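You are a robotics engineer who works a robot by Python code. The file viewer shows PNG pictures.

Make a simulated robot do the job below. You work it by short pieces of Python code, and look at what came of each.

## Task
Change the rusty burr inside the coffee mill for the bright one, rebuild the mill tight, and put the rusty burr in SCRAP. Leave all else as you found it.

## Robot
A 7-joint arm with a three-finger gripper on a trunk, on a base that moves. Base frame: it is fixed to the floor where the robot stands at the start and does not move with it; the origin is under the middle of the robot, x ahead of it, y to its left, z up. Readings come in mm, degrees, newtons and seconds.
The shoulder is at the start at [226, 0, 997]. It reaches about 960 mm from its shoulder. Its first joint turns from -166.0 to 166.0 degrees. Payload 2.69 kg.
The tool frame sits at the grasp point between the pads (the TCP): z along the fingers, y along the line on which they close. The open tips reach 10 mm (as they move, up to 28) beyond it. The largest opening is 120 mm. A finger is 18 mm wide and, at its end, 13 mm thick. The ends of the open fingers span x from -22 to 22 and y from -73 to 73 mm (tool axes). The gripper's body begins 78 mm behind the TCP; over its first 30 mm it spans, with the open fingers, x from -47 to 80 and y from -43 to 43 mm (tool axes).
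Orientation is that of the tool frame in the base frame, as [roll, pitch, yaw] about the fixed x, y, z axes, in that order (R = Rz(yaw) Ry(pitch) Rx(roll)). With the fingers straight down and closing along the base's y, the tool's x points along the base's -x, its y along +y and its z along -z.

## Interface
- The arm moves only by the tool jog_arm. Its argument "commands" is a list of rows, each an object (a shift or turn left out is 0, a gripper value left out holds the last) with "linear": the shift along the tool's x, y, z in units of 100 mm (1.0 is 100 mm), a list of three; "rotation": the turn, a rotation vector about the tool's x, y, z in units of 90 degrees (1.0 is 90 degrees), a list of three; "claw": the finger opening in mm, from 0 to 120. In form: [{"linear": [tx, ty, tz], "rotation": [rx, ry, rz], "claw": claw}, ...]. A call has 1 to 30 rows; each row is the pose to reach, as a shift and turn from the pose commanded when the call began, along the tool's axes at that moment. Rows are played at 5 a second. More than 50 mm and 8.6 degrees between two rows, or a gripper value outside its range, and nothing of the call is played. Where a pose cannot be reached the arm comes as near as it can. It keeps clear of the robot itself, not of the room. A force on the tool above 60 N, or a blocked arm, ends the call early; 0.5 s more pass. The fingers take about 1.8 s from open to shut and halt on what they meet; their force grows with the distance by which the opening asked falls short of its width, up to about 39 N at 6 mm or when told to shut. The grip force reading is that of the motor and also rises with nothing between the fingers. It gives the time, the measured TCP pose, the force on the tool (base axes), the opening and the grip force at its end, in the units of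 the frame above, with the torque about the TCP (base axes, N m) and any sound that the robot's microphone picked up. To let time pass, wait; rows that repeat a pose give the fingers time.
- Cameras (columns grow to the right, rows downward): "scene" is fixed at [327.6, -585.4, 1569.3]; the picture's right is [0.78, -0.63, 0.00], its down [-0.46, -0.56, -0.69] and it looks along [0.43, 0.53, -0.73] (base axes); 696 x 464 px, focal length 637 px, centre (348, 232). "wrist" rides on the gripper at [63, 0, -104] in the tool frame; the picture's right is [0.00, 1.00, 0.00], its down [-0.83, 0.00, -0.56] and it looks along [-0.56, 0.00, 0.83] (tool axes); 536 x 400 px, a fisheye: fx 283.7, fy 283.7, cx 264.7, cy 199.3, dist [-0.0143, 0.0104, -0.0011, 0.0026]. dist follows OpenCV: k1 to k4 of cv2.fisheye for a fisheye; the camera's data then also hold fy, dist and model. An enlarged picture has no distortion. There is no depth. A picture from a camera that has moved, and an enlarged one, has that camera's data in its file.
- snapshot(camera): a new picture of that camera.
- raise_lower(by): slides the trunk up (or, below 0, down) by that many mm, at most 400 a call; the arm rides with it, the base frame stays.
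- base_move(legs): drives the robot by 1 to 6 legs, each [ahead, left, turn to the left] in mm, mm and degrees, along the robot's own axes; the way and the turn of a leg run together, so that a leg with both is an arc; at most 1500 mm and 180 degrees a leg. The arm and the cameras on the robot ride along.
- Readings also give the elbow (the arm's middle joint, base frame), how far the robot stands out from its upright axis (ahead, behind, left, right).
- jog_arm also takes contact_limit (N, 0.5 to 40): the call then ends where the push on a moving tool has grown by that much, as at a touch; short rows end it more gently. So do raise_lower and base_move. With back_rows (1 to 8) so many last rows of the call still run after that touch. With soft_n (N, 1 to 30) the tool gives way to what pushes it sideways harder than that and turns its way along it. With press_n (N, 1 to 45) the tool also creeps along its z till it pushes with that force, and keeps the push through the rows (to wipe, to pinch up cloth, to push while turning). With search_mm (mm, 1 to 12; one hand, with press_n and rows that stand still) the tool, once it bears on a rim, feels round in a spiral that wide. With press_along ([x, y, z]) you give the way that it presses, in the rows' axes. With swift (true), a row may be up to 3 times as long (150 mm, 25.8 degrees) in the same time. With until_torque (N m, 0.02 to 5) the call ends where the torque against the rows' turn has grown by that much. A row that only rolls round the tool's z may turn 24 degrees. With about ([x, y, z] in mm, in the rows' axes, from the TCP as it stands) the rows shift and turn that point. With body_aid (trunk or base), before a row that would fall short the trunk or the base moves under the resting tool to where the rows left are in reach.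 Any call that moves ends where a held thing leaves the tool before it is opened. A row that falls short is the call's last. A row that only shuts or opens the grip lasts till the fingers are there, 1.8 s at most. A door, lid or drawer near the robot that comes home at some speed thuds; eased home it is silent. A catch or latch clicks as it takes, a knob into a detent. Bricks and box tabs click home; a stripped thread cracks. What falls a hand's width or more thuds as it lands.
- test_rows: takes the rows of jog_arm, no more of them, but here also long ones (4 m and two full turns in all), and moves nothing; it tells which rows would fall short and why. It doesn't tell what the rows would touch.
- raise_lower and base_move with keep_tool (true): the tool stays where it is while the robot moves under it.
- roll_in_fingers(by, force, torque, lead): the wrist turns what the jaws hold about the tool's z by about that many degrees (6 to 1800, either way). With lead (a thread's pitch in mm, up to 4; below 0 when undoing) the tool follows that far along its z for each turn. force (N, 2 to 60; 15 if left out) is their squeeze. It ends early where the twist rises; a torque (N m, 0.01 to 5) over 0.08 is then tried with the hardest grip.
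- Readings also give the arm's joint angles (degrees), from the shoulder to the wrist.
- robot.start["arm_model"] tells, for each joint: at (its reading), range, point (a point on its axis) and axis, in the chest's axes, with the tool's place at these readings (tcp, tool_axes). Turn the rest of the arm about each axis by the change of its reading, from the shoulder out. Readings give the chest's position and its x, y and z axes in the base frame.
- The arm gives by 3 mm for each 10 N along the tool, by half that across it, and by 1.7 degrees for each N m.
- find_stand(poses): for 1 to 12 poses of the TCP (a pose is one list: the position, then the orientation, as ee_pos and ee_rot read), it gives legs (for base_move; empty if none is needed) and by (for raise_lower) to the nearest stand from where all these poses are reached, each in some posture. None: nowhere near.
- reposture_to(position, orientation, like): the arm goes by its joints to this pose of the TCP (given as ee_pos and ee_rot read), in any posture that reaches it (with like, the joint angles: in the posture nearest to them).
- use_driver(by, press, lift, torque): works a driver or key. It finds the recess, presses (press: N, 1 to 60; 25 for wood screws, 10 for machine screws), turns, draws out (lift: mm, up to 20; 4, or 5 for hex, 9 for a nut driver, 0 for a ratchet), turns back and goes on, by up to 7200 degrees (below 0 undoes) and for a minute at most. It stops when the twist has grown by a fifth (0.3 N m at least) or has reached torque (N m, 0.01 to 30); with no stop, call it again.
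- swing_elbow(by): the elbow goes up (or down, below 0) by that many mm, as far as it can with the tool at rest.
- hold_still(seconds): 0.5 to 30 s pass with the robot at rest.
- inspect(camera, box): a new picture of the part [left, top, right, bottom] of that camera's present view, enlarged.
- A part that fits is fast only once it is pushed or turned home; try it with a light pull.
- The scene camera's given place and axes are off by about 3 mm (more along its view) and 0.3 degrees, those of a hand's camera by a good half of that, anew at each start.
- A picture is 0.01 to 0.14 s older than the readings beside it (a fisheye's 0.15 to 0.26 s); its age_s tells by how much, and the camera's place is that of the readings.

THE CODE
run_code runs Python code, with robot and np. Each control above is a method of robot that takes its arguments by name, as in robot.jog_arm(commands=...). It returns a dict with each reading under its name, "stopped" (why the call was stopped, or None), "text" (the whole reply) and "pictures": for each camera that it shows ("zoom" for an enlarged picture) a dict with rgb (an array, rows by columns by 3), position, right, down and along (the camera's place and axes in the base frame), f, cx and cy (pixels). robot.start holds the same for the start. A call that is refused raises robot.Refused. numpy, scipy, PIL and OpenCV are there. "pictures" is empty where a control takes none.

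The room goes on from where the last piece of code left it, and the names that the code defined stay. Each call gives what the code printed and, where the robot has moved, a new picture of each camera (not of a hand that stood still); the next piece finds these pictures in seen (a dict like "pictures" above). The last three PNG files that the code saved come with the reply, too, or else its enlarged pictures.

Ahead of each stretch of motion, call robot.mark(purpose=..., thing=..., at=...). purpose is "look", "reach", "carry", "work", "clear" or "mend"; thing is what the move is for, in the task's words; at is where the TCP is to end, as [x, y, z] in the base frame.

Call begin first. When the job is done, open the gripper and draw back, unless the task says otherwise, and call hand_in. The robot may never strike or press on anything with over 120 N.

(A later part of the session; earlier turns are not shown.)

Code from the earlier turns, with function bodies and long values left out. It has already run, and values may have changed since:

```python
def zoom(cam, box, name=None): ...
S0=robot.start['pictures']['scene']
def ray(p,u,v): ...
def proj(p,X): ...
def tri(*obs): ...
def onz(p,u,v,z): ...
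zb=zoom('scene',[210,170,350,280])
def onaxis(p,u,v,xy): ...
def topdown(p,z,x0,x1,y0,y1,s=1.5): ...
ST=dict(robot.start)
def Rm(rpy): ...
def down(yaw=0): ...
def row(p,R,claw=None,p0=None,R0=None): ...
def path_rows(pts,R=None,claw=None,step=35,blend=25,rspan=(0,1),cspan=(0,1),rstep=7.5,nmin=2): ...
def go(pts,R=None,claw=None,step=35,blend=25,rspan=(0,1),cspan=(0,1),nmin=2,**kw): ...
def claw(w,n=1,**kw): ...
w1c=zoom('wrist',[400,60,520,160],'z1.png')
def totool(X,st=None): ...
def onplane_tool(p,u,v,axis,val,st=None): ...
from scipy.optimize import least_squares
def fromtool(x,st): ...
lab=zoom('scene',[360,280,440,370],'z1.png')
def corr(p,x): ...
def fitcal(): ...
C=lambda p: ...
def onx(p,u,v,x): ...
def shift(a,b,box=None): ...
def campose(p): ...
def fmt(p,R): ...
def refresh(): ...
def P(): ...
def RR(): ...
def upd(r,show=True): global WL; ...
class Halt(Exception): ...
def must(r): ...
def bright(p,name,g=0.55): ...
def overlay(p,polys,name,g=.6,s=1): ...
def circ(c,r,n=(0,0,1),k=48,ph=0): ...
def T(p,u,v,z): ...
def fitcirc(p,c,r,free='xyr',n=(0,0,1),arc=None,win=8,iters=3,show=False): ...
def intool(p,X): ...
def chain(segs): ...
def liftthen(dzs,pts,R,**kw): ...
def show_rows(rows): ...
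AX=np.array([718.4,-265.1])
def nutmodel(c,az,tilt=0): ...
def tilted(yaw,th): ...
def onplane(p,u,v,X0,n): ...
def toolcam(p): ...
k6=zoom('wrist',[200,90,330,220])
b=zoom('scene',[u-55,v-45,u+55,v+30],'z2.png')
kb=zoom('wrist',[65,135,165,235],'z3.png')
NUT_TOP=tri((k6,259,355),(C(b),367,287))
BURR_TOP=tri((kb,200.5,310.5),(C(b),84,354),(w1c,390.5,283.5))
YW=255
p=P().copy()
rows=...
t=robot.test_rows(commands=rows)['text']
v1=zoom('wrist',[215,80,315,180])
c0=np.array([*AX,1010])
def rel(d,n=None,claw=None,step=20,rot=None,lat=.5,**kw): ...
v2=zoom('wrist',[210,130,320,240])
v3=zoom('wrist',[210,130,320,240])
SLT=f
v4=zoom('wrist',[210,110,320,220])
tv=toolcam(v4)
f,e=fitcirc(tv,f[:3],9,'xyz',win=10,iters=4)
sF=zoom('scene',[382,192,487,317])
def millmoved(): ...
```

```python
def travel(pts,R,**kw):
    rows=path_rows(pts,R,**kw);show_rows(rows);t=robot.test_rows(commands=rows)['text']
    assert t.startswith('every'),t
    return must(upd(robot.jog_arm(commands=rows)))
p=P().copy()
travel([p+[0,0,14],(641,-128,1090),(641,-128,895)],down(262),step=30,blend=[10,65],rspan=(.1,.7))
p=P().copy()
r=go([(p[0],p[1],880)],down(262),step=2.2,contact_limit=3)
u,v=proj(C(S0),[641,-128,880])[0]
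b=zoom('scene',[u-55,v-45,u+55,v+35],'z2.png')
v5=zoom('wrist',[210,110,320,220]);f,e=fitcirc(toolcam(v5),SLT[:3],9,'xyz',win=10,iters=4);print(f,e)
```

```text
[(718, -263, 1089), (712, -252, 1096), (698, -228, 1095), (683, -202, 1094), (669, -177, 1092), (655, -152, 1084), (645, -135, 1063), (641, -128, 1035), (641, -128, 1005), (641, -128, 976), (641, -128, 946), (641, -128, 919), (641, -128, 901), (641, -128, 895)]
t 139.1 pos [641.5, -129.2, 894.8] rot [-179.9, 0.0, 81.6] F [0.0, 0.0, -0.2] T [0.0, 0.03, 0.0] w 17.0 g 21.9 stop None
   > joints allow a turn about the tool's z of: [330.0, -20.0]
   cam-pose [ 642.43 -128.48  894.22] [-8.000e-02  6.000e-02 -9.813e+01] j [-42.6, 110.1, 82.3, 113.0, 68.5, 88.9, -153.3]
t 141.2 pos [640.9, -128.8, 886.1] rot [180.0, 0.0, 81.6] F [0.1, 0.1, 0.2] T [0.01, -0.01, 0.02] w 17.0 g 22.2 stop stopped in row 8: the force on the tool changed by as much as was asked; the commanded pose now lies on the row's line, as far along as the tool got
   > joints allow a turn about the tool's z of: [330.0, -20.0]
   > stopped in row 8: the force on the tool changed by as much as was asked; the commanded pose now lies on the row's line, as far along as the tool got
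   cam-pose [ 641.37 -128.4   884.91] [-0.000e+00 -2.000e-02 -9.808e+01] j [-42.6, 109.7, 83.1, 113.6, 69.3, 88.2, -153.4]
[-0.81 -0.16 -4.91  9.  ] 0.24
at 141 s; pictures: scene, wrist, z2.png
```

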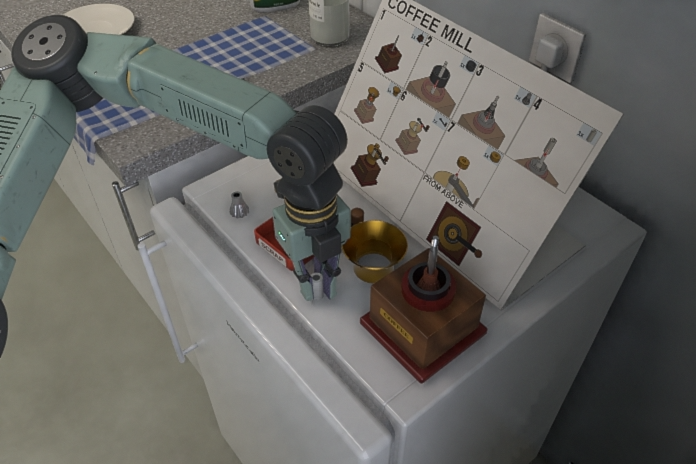

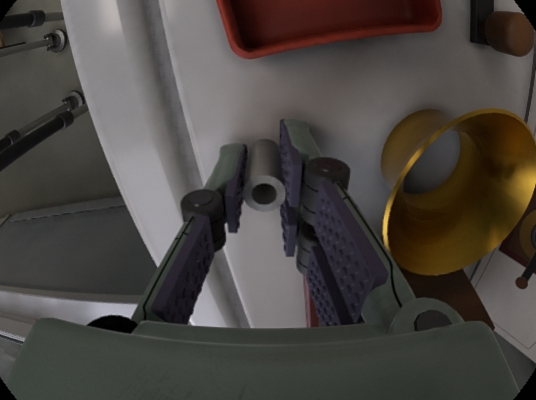

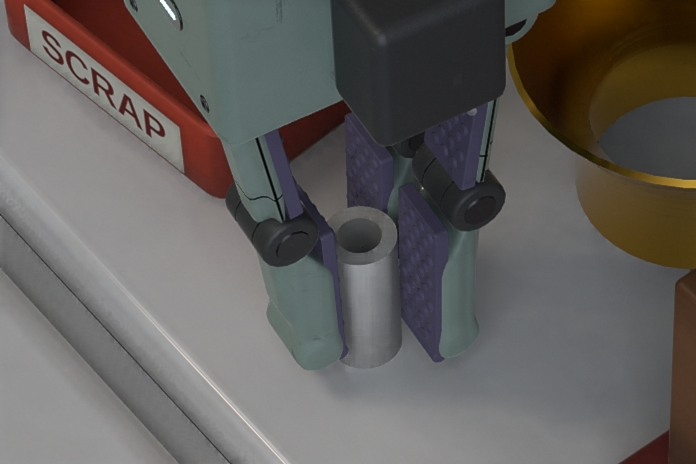

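```python
SL_TAB=campose(WL)
robot.mark(purpose='reach',thing='rusty burr',at=[718,-265,986])
r=must(upd(robot.jog_arm(commands=[{'claw':22},{'claw':29}])))
p=P().copy()
travel([p+[0,0,205],(718,-264.8,1092),(718,-264.8,1066)],down(YW),step=38,blend=[70,22],rspan=(.25,.8))
v1=zoom('wrist',[215,70,315,170])
c0=np.array([*AX,971]);f,e=fitcirc(v1,c0,8.5,'xyr',win=12,iters=4,arc=[(-60,210)]);print(f,e,intool(v1,f))
f2,e=fitcirc(v1,(f[0],f[1],958),21,'xyr',win=8,iters=4,arc=[(-60,210)]);print(f2,e,intool(v1,f2))
overlay(v1,[circ(f[:3],f[3]),circ((f[0],f[1],1031),3),circ(f2[:3],f2[3])],'z1.png',s=1.5)
```

```text
t 142.1 pos [640.9, -128.8, 886.1] rot [180.0, 0.0, 81.6] F [-0.2, -0.7, -1.1] T [0.01, 0.02, -0.01] w 29.0 g 0.1 stop None
   > mean force: [0.01, 0.11, -0.12]
   > joints allow a turn about the tool's z of: [330.0, -20.0]
   cam-pose [ 641.38 -128.4   884.91] [ 0.000e+00 -2.000e-02 -9.807e+01] j [-42.6, 109.6, 83.1, 113.6, 69.3, 88.2, -153.4]
[(641, -129, 893), (641, -129, 915), (641, -129, 950), (641, -129, 987), (641, -129, 1025), (645, -136, 1060), (659, -159, 1085), (677, -191, 1091), (695, -223, 1091), (712, -254, 1090), (718, -265, 1073), (718, -265, 1066)]
t 145.0 pos [717.2, -266.4, 1067.2] rot [180.0, 0.2, 74.7] F [-0.7, 0.4, -0.1] T [0.02, -0.02, -0.02] w 29.0 g 0.0 stop None
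   > joints allow a turn about the tool's z of: [310.0, -30.0]
   cam-pose [ 715.81 -265.89 1066.7 ] [  -0.27   -0.17 -105.11] j [-10.8, 121.5, 84.2, 67.7, 61.9, 106.0, -137.3]
[ 716.86 -266.05  971.      8.56] 0.21 [ 0.58  1.09 95.7 ]
[ 716.09 -265.77  958.     21.03] 0.19 [  0.72   0.28 108.7 ]
at 145 s; pictures: scene, wrist, z1.png
```

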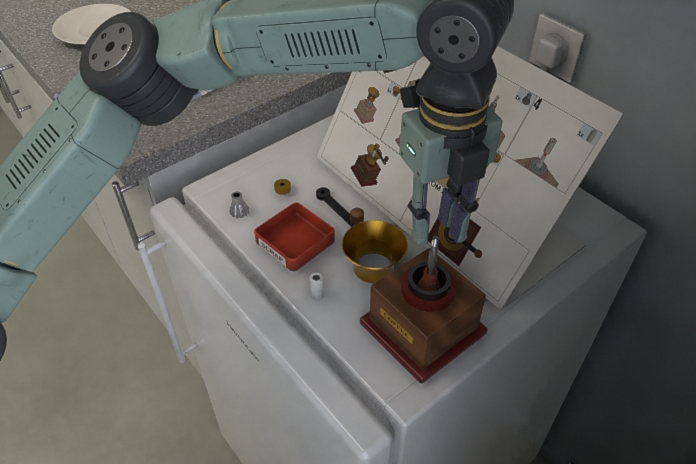

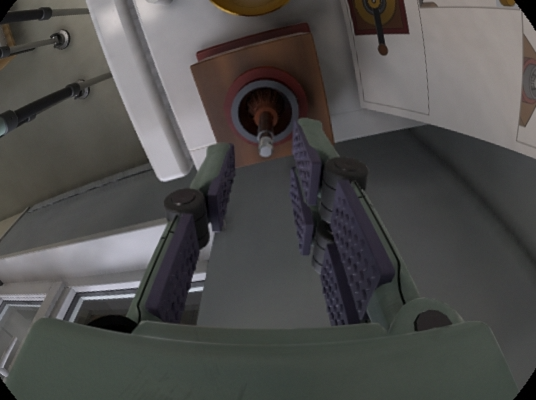

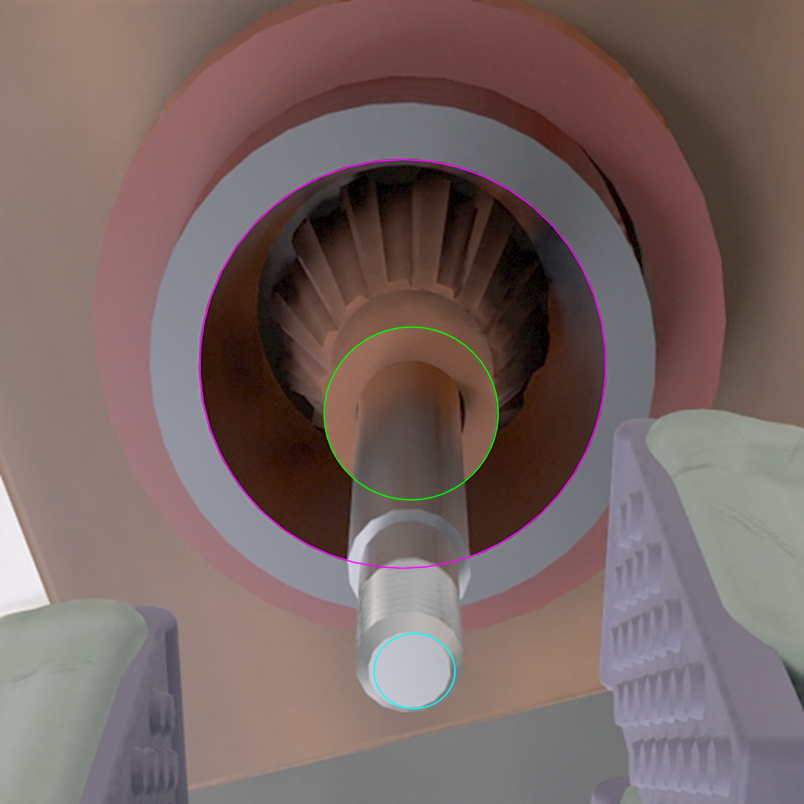

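```python
dr=(RR().inv()*down(YW)).as_rotvec(degrees=True);print(dr)
r=must(rel([0.9,1.1,77],step=22,rot=dr*.6))
v2=zoom('wrist',[205,95,325,215]);tv=toolcam(v2)
f,e=fitcirc(tv,(-.5,0,18),8.5,'xyz',win=14,iters=5,arc=[(-130,130)]);print(f,e)
f2,e=fitcirc(tv,f[:3]+[0,-.8,13],21,'xyz',win=8,iters=4,arc=[(-50,35),(140,165),(195,230)]);print(f2,e)
overlay(tv,[circ(f[:3],8.5),circ(f[:3]+[0,0,12],8.5),circ(f2[:3],21)],'z1.png',s=1.5)
sF=zoom('scene',[392,237,467,317]);bright(sF,'z3.png',.7)
```

```text
[-0.02204391  0.27546009 -0.11250907]
t 146.4 pos [718.4, -264.7, 988.7] rot [180.0, 0.2, 74.8] F [0.6, 0.6, -0.5] T [0.0, -0.01, -0.03] w 29.0 g 0.1 stop None
   > joints allow a turn about the tool's z of: [310.0, -30.0]
   cam-pose [ 719.84 -263.45  988.83] [-3.0000e-02 -1.9000e-01 -1.0491e+02] j [-14.3, 115.9, 85.8, 77.6, 65.3, 98.9, -141.0]
[-12.58  -1.54  41.97   8.5 ] 1.25
[-12.89  -2.4   55.8   21.  ] 0.93
at 146 s; pictures: scene, wrist, z1.png, z3.png
```

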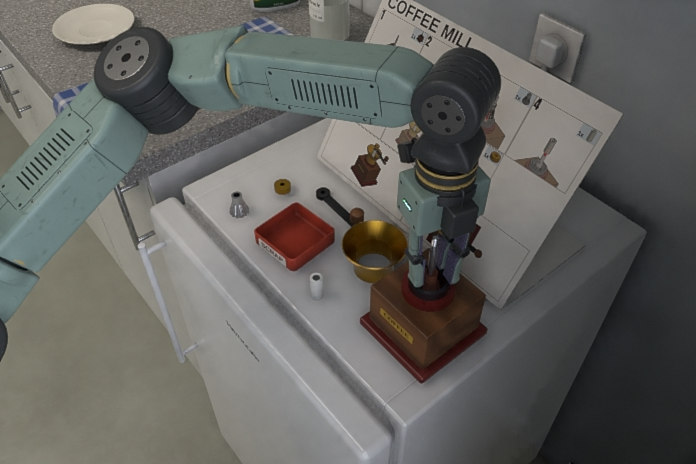

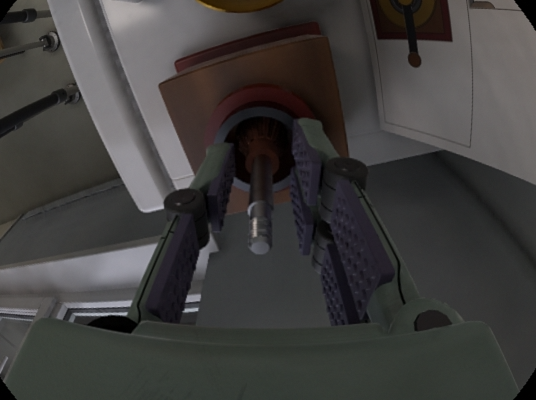

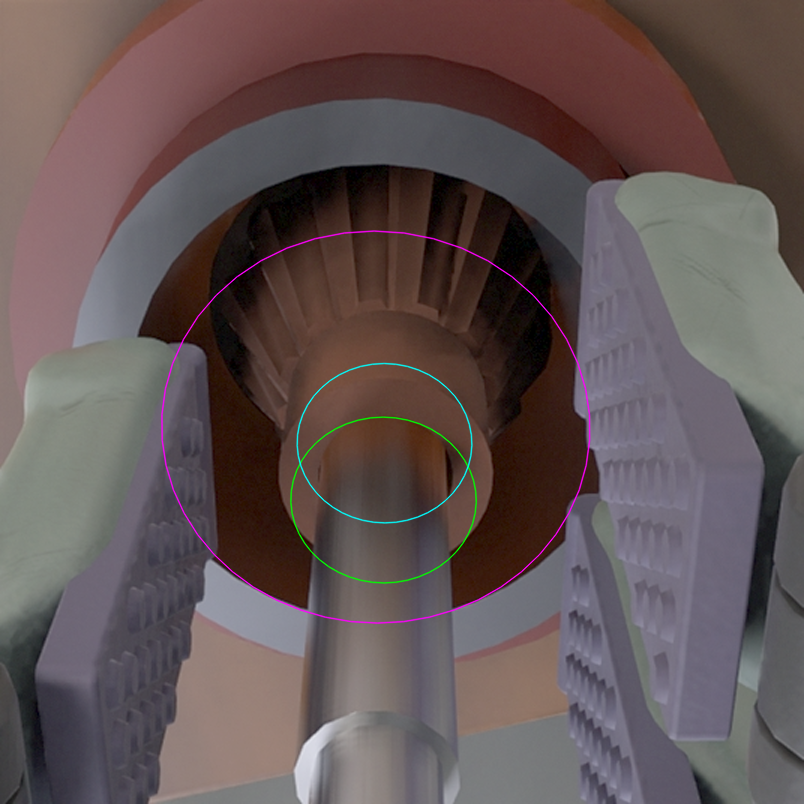

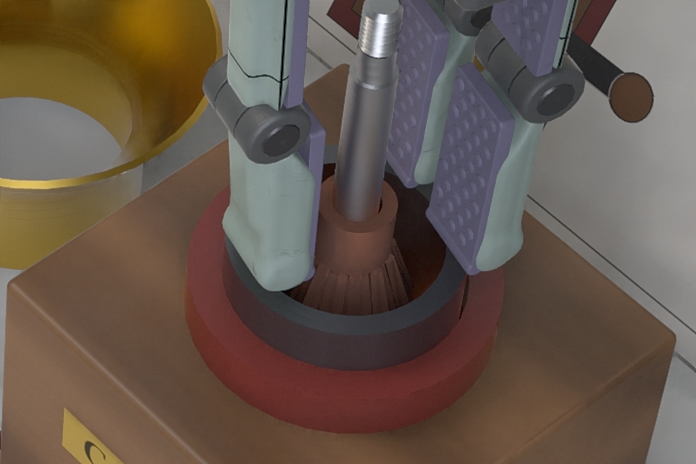

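```python
def fitpts(p,uvs,c,r,free='xyz',n=(0,0,1)):
    x=np.array([*c,r],float);idx=['xyzr'.index(k) for k in free]
    def res(y):
        xx=x.copy();xx[idx]=y;return [np.linalg.norm(onplane(p,u,v,xx[:3],np.array(n,float))-xx[:3])-xx[3] for u,v in uvs]
    s=least_squares(res,x[idx]);x[idx]=s.x;return x.round(2)
f2=fitpts(tv,np.array([(383,165),(140,335),(575,272),(210,562),(300,606),(470,607),(560,570),(240,203)])/1.5,(0,0,30),21);print(f2)
f2,e=fitcirc(tv,f2[:3],21,'xyz',win=3,iters=3,arc=[(-70,45),(140,160),(200,220)]);print(f2,e)
nk=onplane(tv,386/1.5,478/1.5,f2[:3]-[0,0,13],np.array([0,0,1.]));print(nk)
overlay(tv,[circ(nk,8.5),circ(nk+[0,0,12],8.5),circ(f2[:3],21)],'z1.png',s=1.5)
```

```text
[-0.83 -1.62 35.42 21.  ]
[-1.   -2.03 36.8  21.  ] 0.23
[-1.06186571 -1.08296163 23.8       ]
at 146 s; pictures: z1.png
```

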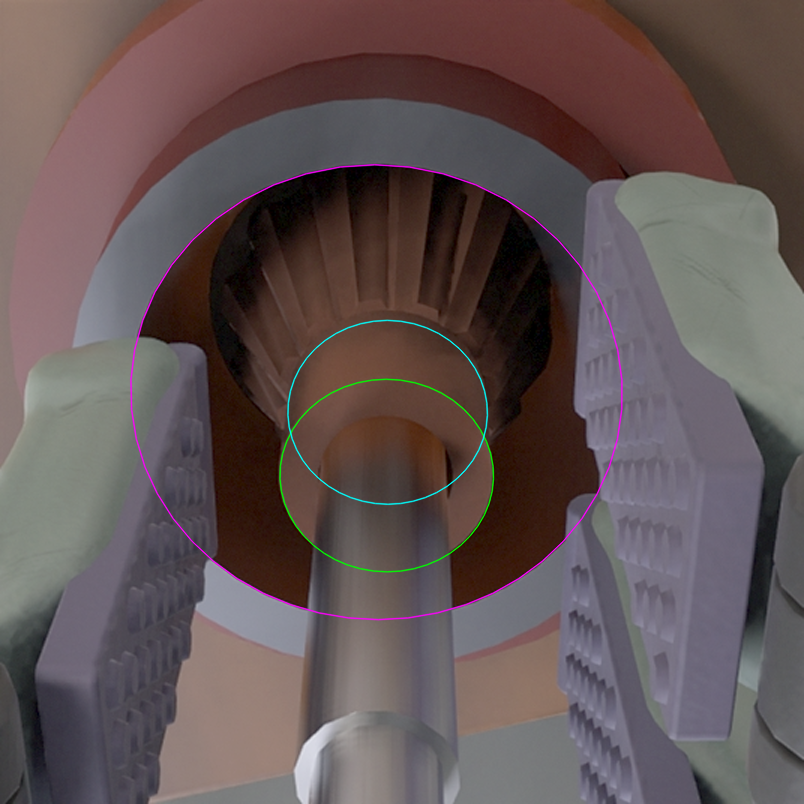

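```python
cF=C(sF);Rt=RR()
base=np.array([*AX,0])-Rt.apply([-.8,-1.2,0])
for uv,xy in [((473,273),(-22,14.5)),((428,212),(-4,14.5)),((409,187),(4,14.5)),((314,272),(-9,-14.5))]:
    q=base+Rt.apply([*xy,0]);print(q[:2].round(1),onaxis(cF,*uv,q[:2])[0])
print(fitcirc(cF,(*AX,958),26,'xyr',win=6,arc=[(170,300)]))
for uv,x in [((590/1.5,186/1.5),22),((576/1.5,412/1.5),4),((570/1.5,498/1.5),-4),((205/1.5,350/1.5),9)]: print(onplane(tv,*uv,[x,0,0],np.array([1.,0,0])).round(1))
v2b=zoom('wrist',[220,185,300,265]);tb=toolcam(v2b);bright(v2b,'z1.png',.8)
print(v2b['f'],v2['f'],v3['f'])
def sized(p,u0,u1,v,dia):
    n=np.array([0,0,1.]);a=onplane(p,u0,v,[0,0,0],n);b=onplane(p,u1,v,[0,0,0],n);s=dia/np.linalg.norm(a-b)
    return (p['position']+s*((a+b)/2-p['position'])).round(2)
print('tip in v3 on axis',onaxis(toolcam(v3),263.5,462,(-.8,-.2)))
```

```text
[ 728.1 -289.6] [ 728.9 -290.7  962.5]
[ 732.7 -272.2] [ 733.4 -273.1  962.5]
[ 734.8 -264.5] [ 735.5 -265.4  962. ]
[ 703.4 -269.6] [ 703.5 -269.6  962.6]
(array([ 718.16, -265.06,  958.  ,   25.75]), 0.12)
[22.  13.9 25. ]
[ 4.  13.9 25.2]
[-4.  13.9 26. ]
[  9.  -15.1  25.7]
1853.8 1187.6 1336.9
tip in v3 on axis (array([ -0.8,  -0.2, -25.2]), np.float64(101.35113205989654))
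at 146 s; pictures: z1.png
```

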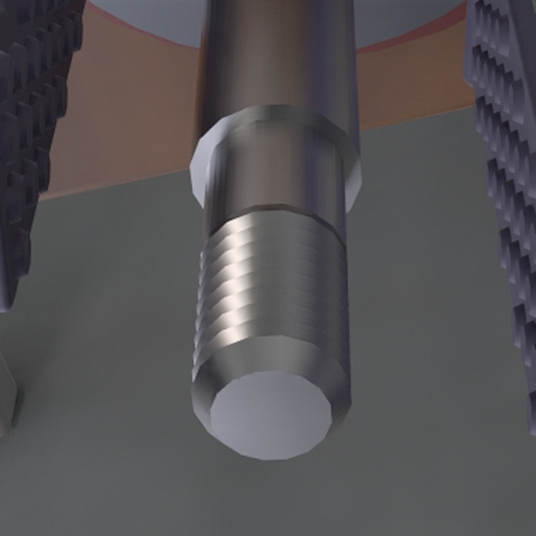

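```python
ez=np.array([0,0,1.])
for z in (17,19,21,23):
    print(z,onplane(tv,386/1.5,476/1.5,[0,0,z],ez).round(2),onplane(tb,271,415,[0,0,z-59.6],ez).round(2),fitpts(tv,np.array([(383,165),(140,335),(575,272),(210,562),(300,606),(470,607),(560,570),(240,203)])/1.5,(0,0,z+13),21,'xyr'))
ft,e=fitcirc(toolcam(v3),(-.8,-.2,-25.2),2.8,'xyr',win=4);print(ft,e)
print(fitcirc(tb,onplane(tb,271,415,[0,0,-40],ez),ft[3],'xyz',win=5))
```

```text
17 [ 2.51 -1.02 17.  ] [  4.59  -1.29 -42.6 ] [ 1.65 -1.56 30.   20.17]
19 [ 1.51 -1.04 19.  ] [  2.68  -1.33 -40.6 ] [ 0.73 -1.58 32.   20.47]
21 [ 0.51 -1.06 21.  ] [  0.78  -1.37 -38.6 ] [-0.18 -1.6  34.   20.77]
23 [-0.49 -1.08 23.  ] [ -1.12  -1.41 -36.6 ] [-1.1  -1.63 36.   21.07]
[ -0.81  -0.47 -25.2    3.01] 0.21
(array([ -1.38,  -1.44, -36.39,   3.01]), 0.24)
at 146 s; pictures: none, as the robot has not moved
```

```python
print(v2['age_s'],v2b['age_s'])
r=upd(robot.hold_still(seconds=0.5))
v2b=zoom('wrist',[220,185,300,275]);tb=toolcam(v2b)
ft,e=fitcirc(tb,(-1,-1.4,-40),3.01,'xyz',win=25,iters=5,arc=[(90,270)]);print(ft,e)
v2=zoom('wrist',[205,95,325,215]);tv=toolcam(v2)
f2,e=fitcirc(tv,(-1,-2,33),21,'xyz',win=12,iters=4,arc=[(-70,45),(140,160),(200,220)]);print(f2,e)
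overlay(tv,[circ(f2[:3]-[0,-.9,13],8.5),circ(f2[:3],21)],'z1.png');overlay(tb,[circ(ft[:3],3)],'z2.png')
```

```text
0.216 0.216
t 146.9 pos [718.6, -265.2, 989.8] rot [180.0, 0.3, 74.7] F [-0.8, 0.5, 0.3] T [0.03, -0.01, -0.01] w 29.0 g 0.0 stop None
   > mean force: [-0.18, -0.31, 0.09]
   cam-pose [ 719.34 -264.31  989.98] [  -0.22   -0.2  -104.98] j [-14.3, 115.9, 85.7, 77.6, 65.3, 99.0, -141.0]
[ 11.1   -1.22 -53.48   3.01] 0.94
[-0.99 -2.22 31.24 21.  ] 0.13
at 147 s; pictures: scene, wrist, z1.png, z2.png
```

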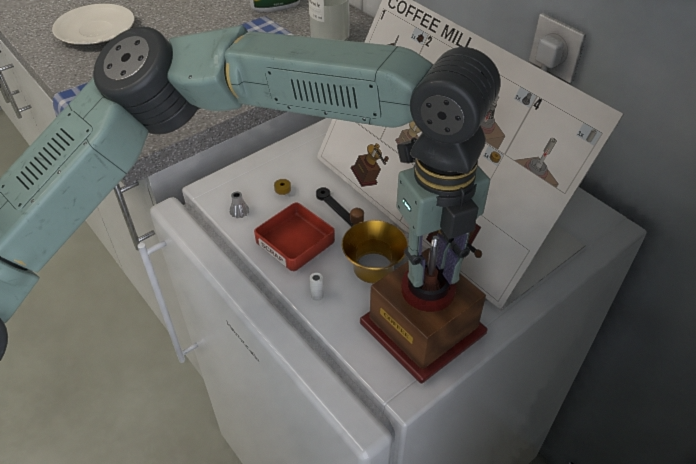

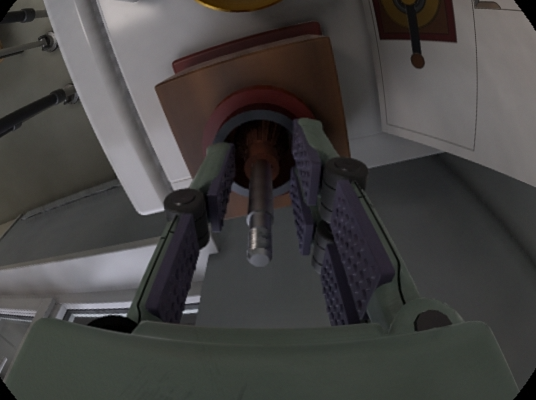

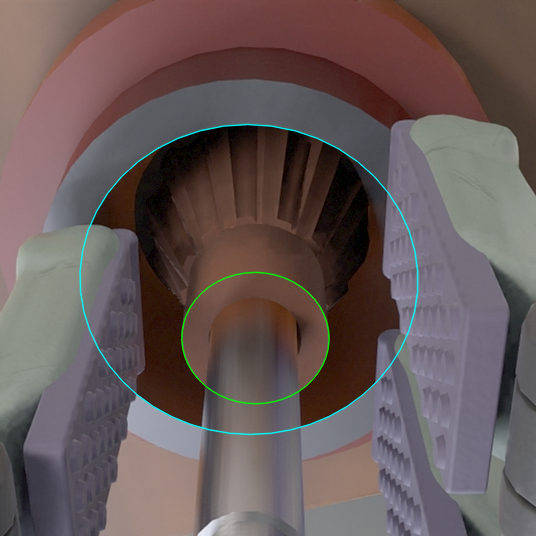

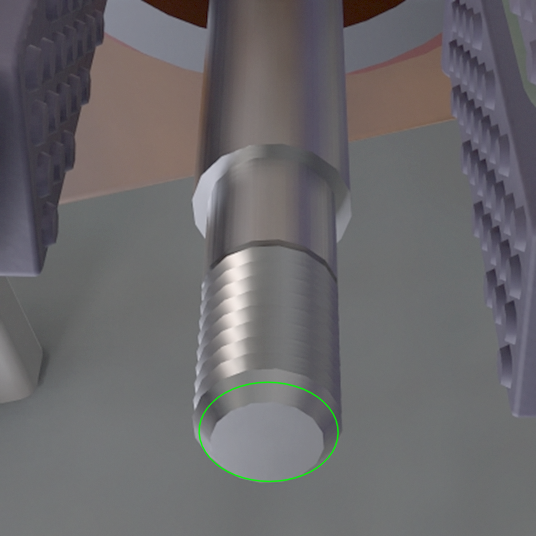

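```python
def settle(): 
    r=robot.hold_still(seconds=0.5);upd(r,False);print('   settled',fmt(*campose(WL)),r['ee_pos'],'meanF',r.get('mean force'),'T',r['ft_torque']);return r
r=must(rel([-.2,-1.2,2.5],claw=23,contact_limit=4))
r=must(claw(10.5))
b_on=zoom('wrist',[205,95,325,215]);tv=toolcam(b_on);BU_ON=campose(b_on)
f2,e=fitcirc(tv,(-1,-1,29),21,'xyz',win=8,iters=4,arc=[(-70,25),(200,235)]);print(f2,e)
overlay(tv,[circ(f2[:3]-[0,-.7,13],8.5),circ(f2[:3],21)],'z1.png')
s_on=zoom('scene',[392,237,467,317])
robot.mark(purpose='carry',thing='rusty burr',at=[678,-30,906])
r=must(rel([0,0,-112],step=9,soft_n=2))
b_up=zoom('wrist',[205,95,325,215]);bright(b_up,'z2.png',.7)
sF=zoom('scene',[382,192,487,317]);bright(sF,'z3.png',.7)
millmoved()
print([onz(C(zb),*uv,881) for uv in [(404,382),(579,252),(239,252),(415,136)]])
```

```text
t 147.6 pos [718.6, -264.5, 987.9] rot [180.0, 0.3, 74.7] F [0.5, 0.4, -0.4] T [0.02, 0.0, 0.03] w 22.7 g 0.1 stop None
   > joints allow a turn about the tool's z of: [310.0, -30.0]
   cam-pose [ 717.99 -262.16  987.35] [-5.0000e-02 -1.9000e-01 -1.0493e+02] j [-14.6, 115.8, 85.8, 78.1, 65.4, 98.7, -141.2]
t 148.6 pos [718.6, -264.4, 987.8] rot [180.0, 0.3, 74.8] F [-0.7, 1.2, 0.3] T [0.0, -0.01, -0.02] w 15.8 g 30.3 stop None
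   > mean force: [0.01, 0.14, 0.02]
   > joints allow a turn about the tool's z of: [310.0, -30.0]
   cam-pose [ 718.09 -262.07  987.25] [-6.0000e-02 -1.9000e-01 -1.0491e+02] j [-14.6, 115.7, 85.8, 78.1, 65.4, 98.7, -141.2]
[-1.5  -1.2  29.17 21.  ] 0.24
t 152.4 pos [717.3, -264.3, 1099.3] rot [180.0, 0.3, 74.7] F [-0.4, -0.7, -0.2] T [-0.01, -0.01, -0.02] w 15.8 g 30.0 stop None
   > joints allow a turn about the tool's z of: [310.0, -30.0]
   cam-pose [ 717.56 -263.7  1099.19] [  -0.11   -0.18 -104.97] j [-8.5, 123.5, 83.6, 61.8, 61.9, 109.9, -135.0]
mill shift px (6 px = 1 mm) (array([-0.01,  0.02], dtype=float32), 0.998)
[array([641.2, -78.5, 881. ]), array([724.3, -68.5, 881. ]), array([631.9,   7.4, 881. ]), array([714.4,  15.8, 881. ])]
at 152 s; pictures: scene, wrist, z1.png, z2.png, z3.png
```

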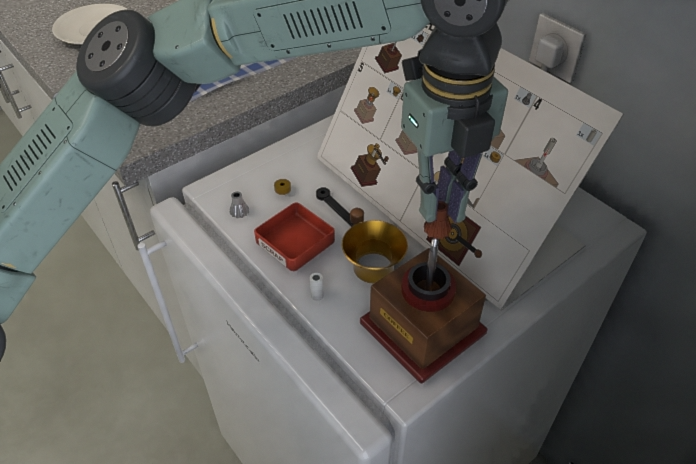

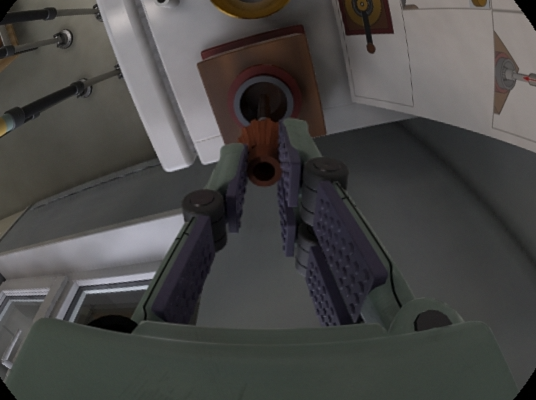

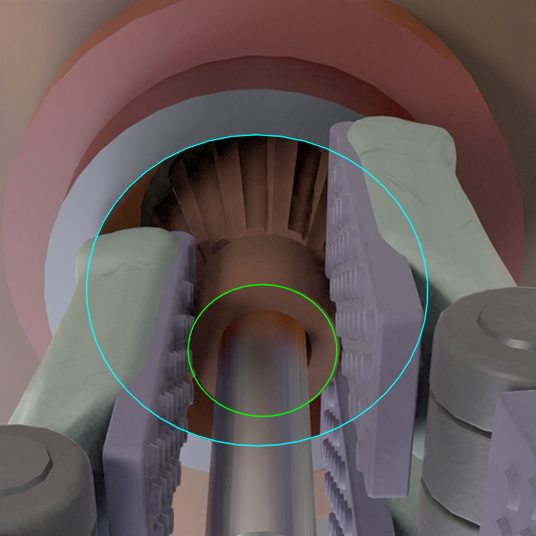

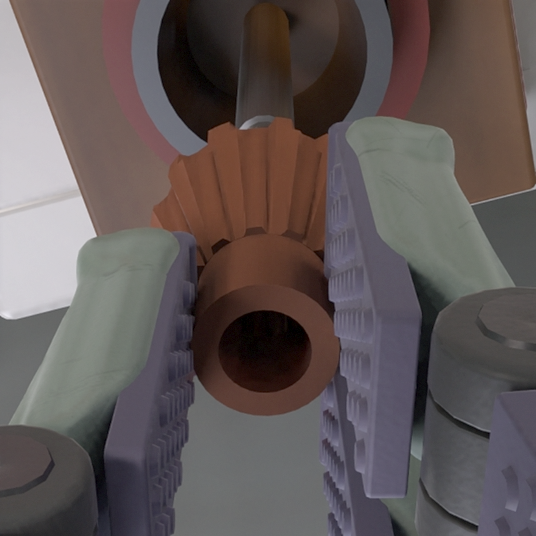

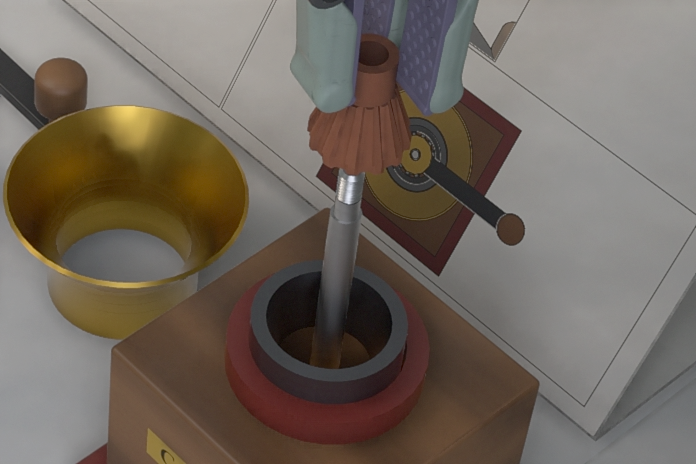

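```python
RB,e=fitcirc(toolcam(b_up),(-1,-.2,16),5.28,'xyz',win=6);print('rusty in hand',RB,e)
p=P().copy()
travel([p+[0,0,10],(678,-31,1095),(678,-31,915)],down(YW),step=32,blend=[8,110])
p=P().copy()
r=go([(p[0],p[1],899)],down(YW),step=2.2,contact_limit=3)
b=zoom('scene',[210,170,350,280],'z2.png')
```

```text
rusty in hand [-1.   -0.21 15.32  5.28] 0.15
[(717, -263, 1105), (715, -246, 1108), (710, -218, 1106), (704, -187, 1105), (699, -157, 1103), (694, -127, 1100), (689, -97, 1094), (685, -70, 1080), (681, -49, 1058), (679, -37, 1030), (678, -32, 1000), (678, -31, 969), (678, -31, 940), (678, -31, 921), (678, -31, 915)]
t 155.9 pos [679.6, -28.9, 915.5] rot [-179.9, 0.0, 74.6] F [0.3, -0.7, -0.6] T [0.06, -0.01, -0.02] w 15.8 g 30.2 stop None
   > joints allow a turn about the tool's z of: [300.0, -40.0]
   cam-pose [680.19 -29.32 915.84] [ 0.0000e+00  1.0000e-01 -1.0501e+02] j [-53.0, 106.6, 78.5, 107.9, 70.6, 95.5, -132.2]
t 158.1 pos [679.0, -29.9, 907.7] rot [180.0, -0.1, 74.6] F [-0.6, 0.1, 1.4] T [0.02, -0.03, -0.05] w 15.8 g 30.8 stop stopped in row 9: the force on the tool changed by as much as was asked; the commanded pose now lies on the row's line, as far along as the tool got
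   > joints allow a turn about the tool's z of: [310.0, -40.0]
   > stopped in row 9: the force on the tool changed by as much as was asked; the commanded pose now lies on the row's line, as far along as the tool got
   cam-pose [677.87 -30.14 905.94] [ 9.0000e-02  1.7000e-01 -1.0506e+02] j [-53.1, 106.2, 79.2, 108.7, 71.2, 94.7, -132.6]
at 158 s; pictures: scene, wrist, z2.png
```

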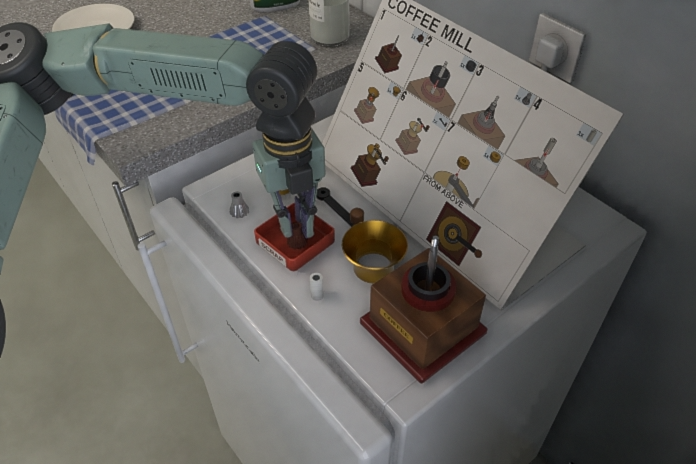

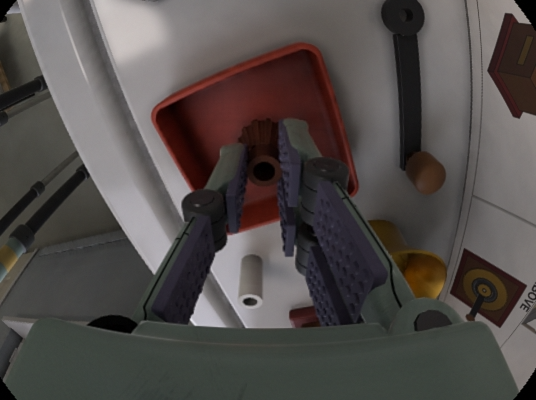

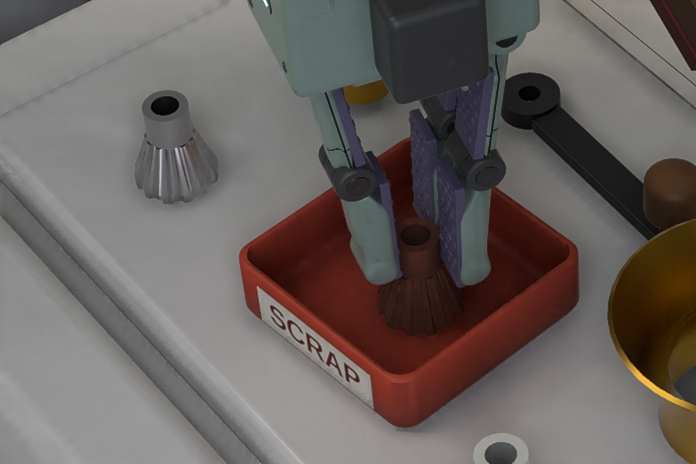

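```python
robot.mark(purpose='reach',thing='bright burr',at=[649,84,902])
r=must(upd(robot.jog_arm(commands=[{'claw':22},{'claw':29}])))
p=P().copy()
travel([p+[0,0,48],(649,84,952),(649,84,922)],down(YW),step=28,blend=[25,22])
settle()
v1=zoom('wrist',[215,90,315,190]);tv=toolcam(v1)
c0=intool(v1,(648.7,83.8,887));print(c0)
f,e=fitcirc(tv,c0,5.28,'xy',win=25,iters=4);f,e=fitcirc(tv,f[:3],5.28,'xyz',win=4,iters=3);print(f,e)
overlay(tv,[circ(f[:3],5.28),circ(f[:3],8.5),circ(f[:3]+[0,0,36],16)],'z1.png')
```

```text
t 159.0 pos [678.9, -29.9, 907.7] rot [180.0, -0.1, 74.6] F [0.6, 0.3, -0.5] T [0.01, 0.02, 0.01] w 29.2 g 0.1 stop None
   > mean force: [-0.27, -0.25, 0.05]
   > joints allow a turn about the tool's z of: [310.0, -40.0]
   cam-pose [677.87 -30.13 905.93] [ 9.0000e-02  1.7000e-01 -1.0507e+02] j [-53.1, 106.2, 79.2, 108.7, 71.2, 94.7, -132.6]
[(678, -30, 912), (678, -30, 928), (676, -20, 951), (669, 6, 954), (662, 32, 953), (655, 59, 953), (650, 81, 943), (649, 84, 927), (649, 84, 922)]
t 161.3 pos [650.4, 83.4, 922.6] rot [180.0, -0.1, 74.6] F [-0.8, -0.1, 0.4] T [-0.04, 0.02, 0.01] w 29.2 g 0.0 stop None
   > joints allow a turn about the tool's z of: [290.0, -50.0]
   cam-pose [650.65  83.77 922.63] [ 1.0000e-02 -7.0000e-02 -1.0502e+02] j [-69.5, 103.9, 74.4, 111.8, 71.1, 98.9, -120.4]
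   settled [650.65  83.91 922.51] [ 2.0000e-02 -5.0000e-02 -1.0501e+02] [650.4, 83.5, 922.5] meanF [0.13, -0.02, -0.02] T [-0.01, 0.01, -0.02]
[-0.6  -1.88 35.51]
[-0.18 -2.81 34.62  5.28] 0.01
at 162 s; pictures: scene, wrist, z1.png
```

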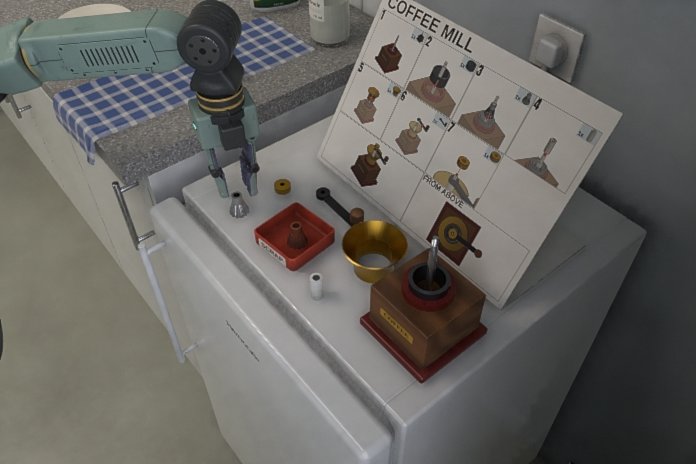

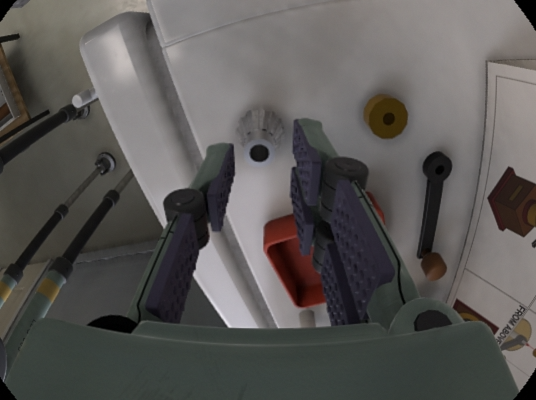

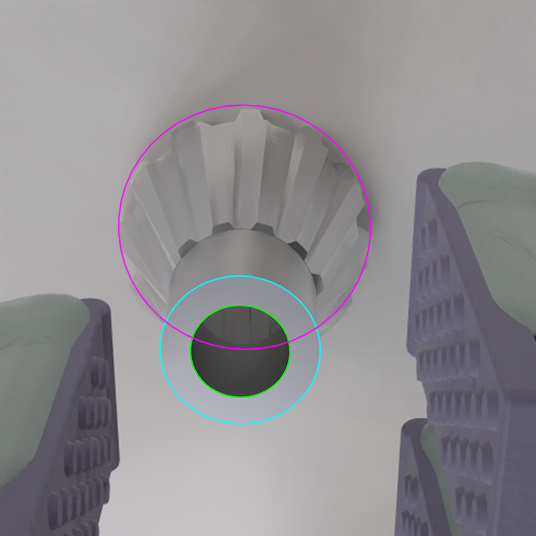

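```python
r=must(rel(f[:3]-[-0.9,-0.2,15.3],claw=24,step=12))
r=must(claw(10.5))
v2=zoom('wrist',[205,95,325,215]);tv=toolcam(v2)
BB,e=fitcirc(tv,(-1,-.2,15.3),5.28,'xyz',win=8,iters=4);print('bright in hand',BB,e)
assert abs(BB[2]-15.3)<2.2 and 15<ST['width']<17
robot.mark(purpose='carry',thing='bright burr',at=[718,-264.5,987])
p=P().copy()
travel([p+[0,0,208],(718,-264.5,1112),(718,-264.5,1093)],down(YW),step=36,blend=[110,16])
settle()
v3=zoom('wrist',[205,55,325,195]);tv=toolcam(v3)
BB,e=fitcirc(tv,BB[:3],5.28,'xyz',win=6,iters=4);print('bright in hand',BB,e)
c0=intool(v3,(*AX,958));print(c0)
up=lambda p: campose(p)[1].inv().apply([0,0,1.])
rg,e=fitcirc(tv,c0,21,'xy',win=10,iters=4,arc=[(-100,80)]);print('ring',rg,e)
co,e=fitcirc(tv,rg[:3]-11.3*up(v3),34,'xy',win=5,iters=4,arc=[(-110,-50),(50,80)]);print('collar',co,e)
tip=rg[:3]+72.5*up(v3);print('tip by ring',tip)
overlay(tv,[circ(BB[:3],5.28),circ(BB[:3]+[0,0,36],15.7),circ(rg[:3],21),circ(co[:3],34),circ(tip+[.3,.7,21.5],5)],'z1.png',s=1.6)
sG=zoom('scene',[402,202,472,272]);bright(sG,'z2.png',.8)
```

```text
t 162.7 pos [646.8, 85.2, 902.4] rot [180.0, -0.1, 74.6] F [0.2, 0.3, -0.1] T [0.04, 0.02, 0.01] w 23.9 g 0.1 stop None
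   > joints allow a turn about the tool's z of: [290.0, -50.0]
   cam-pose [647.17  85.73 901.42] [   0.14    0.12 -104.99] j [-70.3, 102.6, 76.2, 113.7, 72.8, 97.3, -120.8]
t 163.8 pos [646.7, 85.2, 902.5] rot [180.0, -0.1, 74.7] F [-0.6, -0.6, 0.1] T [0.02, 0.0, 0.0] w 15.2 g 22.6 stop None
   > mean force: [-0.19, 0.01, 0.2]
   > joints allow a turn about the tool's z of: [290.0, -50.0]
   cam-pose [647.13  85.76 901.51] [   0.12    0.16 -104.97] j [-70.3, 102.6, 76.2, 113.7, 72.8, 97.3, -120.8]
bright in hand [-0.04 -0.21 15.08  5.28] 0.02
[(647, 86, 909), (647, 86, 929), (647, 86, 962), (647, 86, 997), (648, 83, 1031), (650, 72, 1064), (654, 50, 1090), (660, 19, 1105), (667, -14, 1110), (674, -48, 1111), (681, -82, 1111), (688, -116, 1111), (695, -150, 1111), (702, -184, 1111), (709, -218, 1112), (715, -250, 1112), (718, -264, 1100), (718, -264, 1093)]
t 167.9 pos [718.4, -266.0, 1095.0] rot [179.9, 0.1, 74.7] F [0.5, -0.3, -0.4] T [-0.01, -0.01, -0.03] w 15.2 g 22.6 stop None
   > joints allow a turn about the tool's z of: [310.0, -30.0]
   cam-pose [ 719.53 -264.94 1095.49] [-4.0000e-02 -1.1000e-01 -1.0492e+02] j [-8.4, 122.6, 82.9, 62.2, 63.0, 110.0, -135.5]
   settled [ 719.48 -265.23 1095.29] [-6.0000e-02 -8.0000e-02 -1.0493e+02] [718.3, -266.3, 1094.8] meanF [-0.06, 0.26, -0.86] T [-0.02, 0.01, 0.0]
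bright in hand [ 0.04 -0.2  15.03  5.28] 0.02
[ 5.0000e-02 -1.1300e+00  1.3729e+02]
ring [ -0.22  -2.22 137.29  21.  ] 0.01
collar [ 2.0000e-02 -1.5400e+00  1.4859e+02  3.4000e+01] 0.2
tip by ring [-0.32675019 -2.19015413 64.79008473]
at 168 s; pictures: scene, wrist, z1.png, z2.png
```

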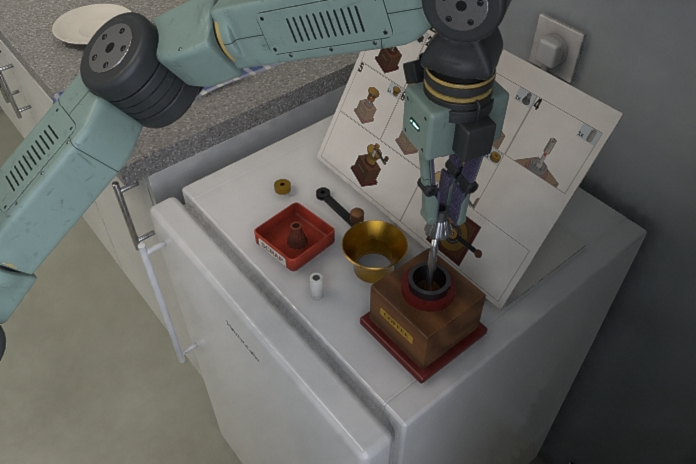

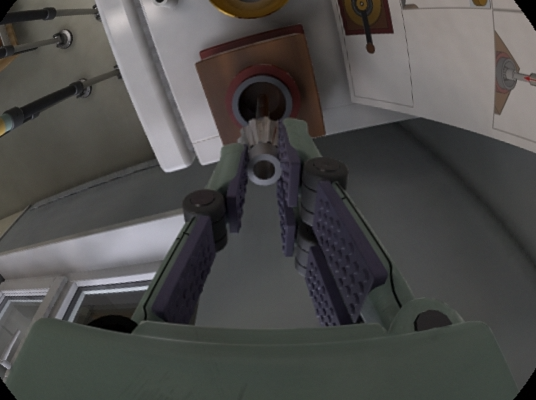

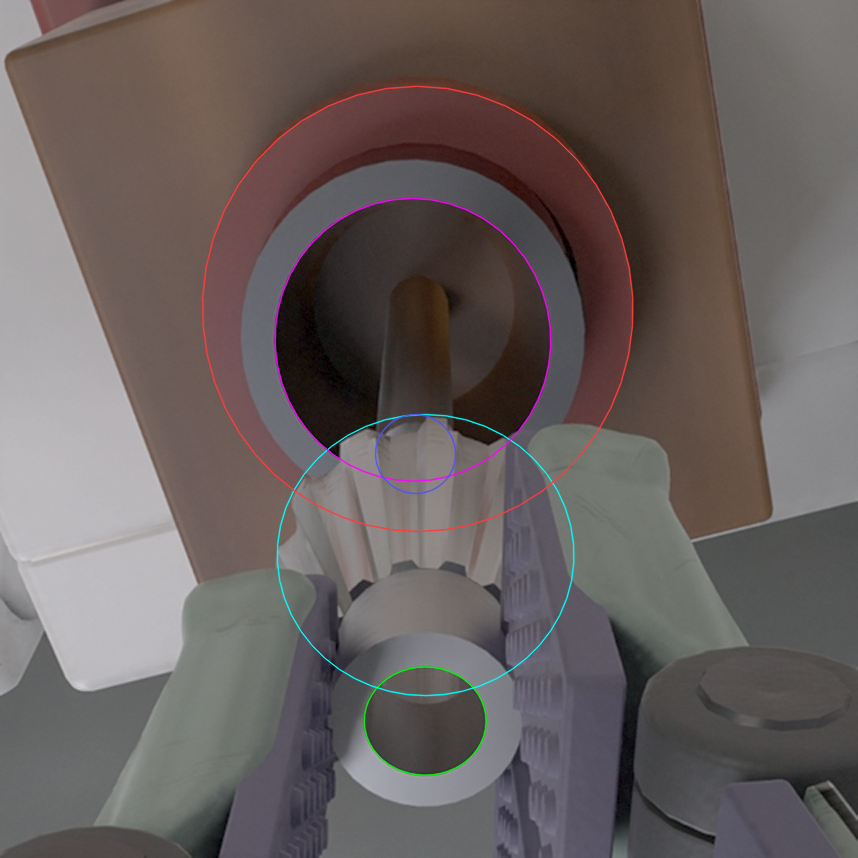

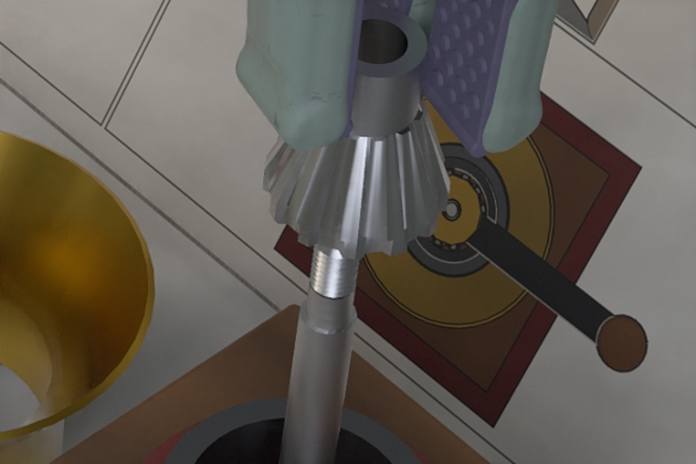

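```python
r=must(rel([-.25,-1.35,27],step=5,lat=.3,contact_limit=4))
r=rel([0,0,72],step=6,soft_n=2,contact_limit=6)
v4=zoom('wrist',[205,95,325,215]);bright(v4,'z1.png',.7)
sG=zoom('scene',[392,222,477,317]);bright(sG,'z2.png',.8)
millmoved()
```

```text
t 170.3 pos [718.2, -265.2, 1067.6] rot [179.9, 0.0, 74.7] F [0.2, -0.5, -0.9] T [0.0, -0.05, -0.04] w 15.2 g 22.4 stop None
   > joints allow a turn about the tool's z of: [310.0, -30.0]
   cam-pose [ 716.26 -265.8  1068.24] [ 3.0000e-02 -1.1000e-01 -1.0489e+02] j [-10.7, 120.9, 83.0, 67.6, 63.0, 106.9, -137.7]
t 171.5 pos [717.4, -265.0, 1063.9] rot [179.9, 0.0, 74.7] F [0.1, -0.6, -0.2] T [0.01, 0.01, -0.01] w 15.2 g 22.3 stop stopped in row 4: the force on the tool changed by as much as was asked; the commanded pose now lies on the row's line, as far along as the tool got
   > joints allow a turn about the tool's z of: [310.0, -30.0]
   > stopped in row 4: the force on the tool changed by as much as was asked; the commanded pose now lies on the row's line, as far along as the tool got
   cam-pose [ 716.88 -264.36 1062.82] [ 7.0000e-02 -1.3000e-01 -1.0493e+02] j [-11.0, 120.6, 83.1, 68.2, 63.1, 106.5, -137.9]
mill shift px (6 px = 1 mm) (array([-0.02,  0.04], dtype=float32), 0.999)
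at 172 s; pictures: scene, wrist, z1.png, z2.png
```

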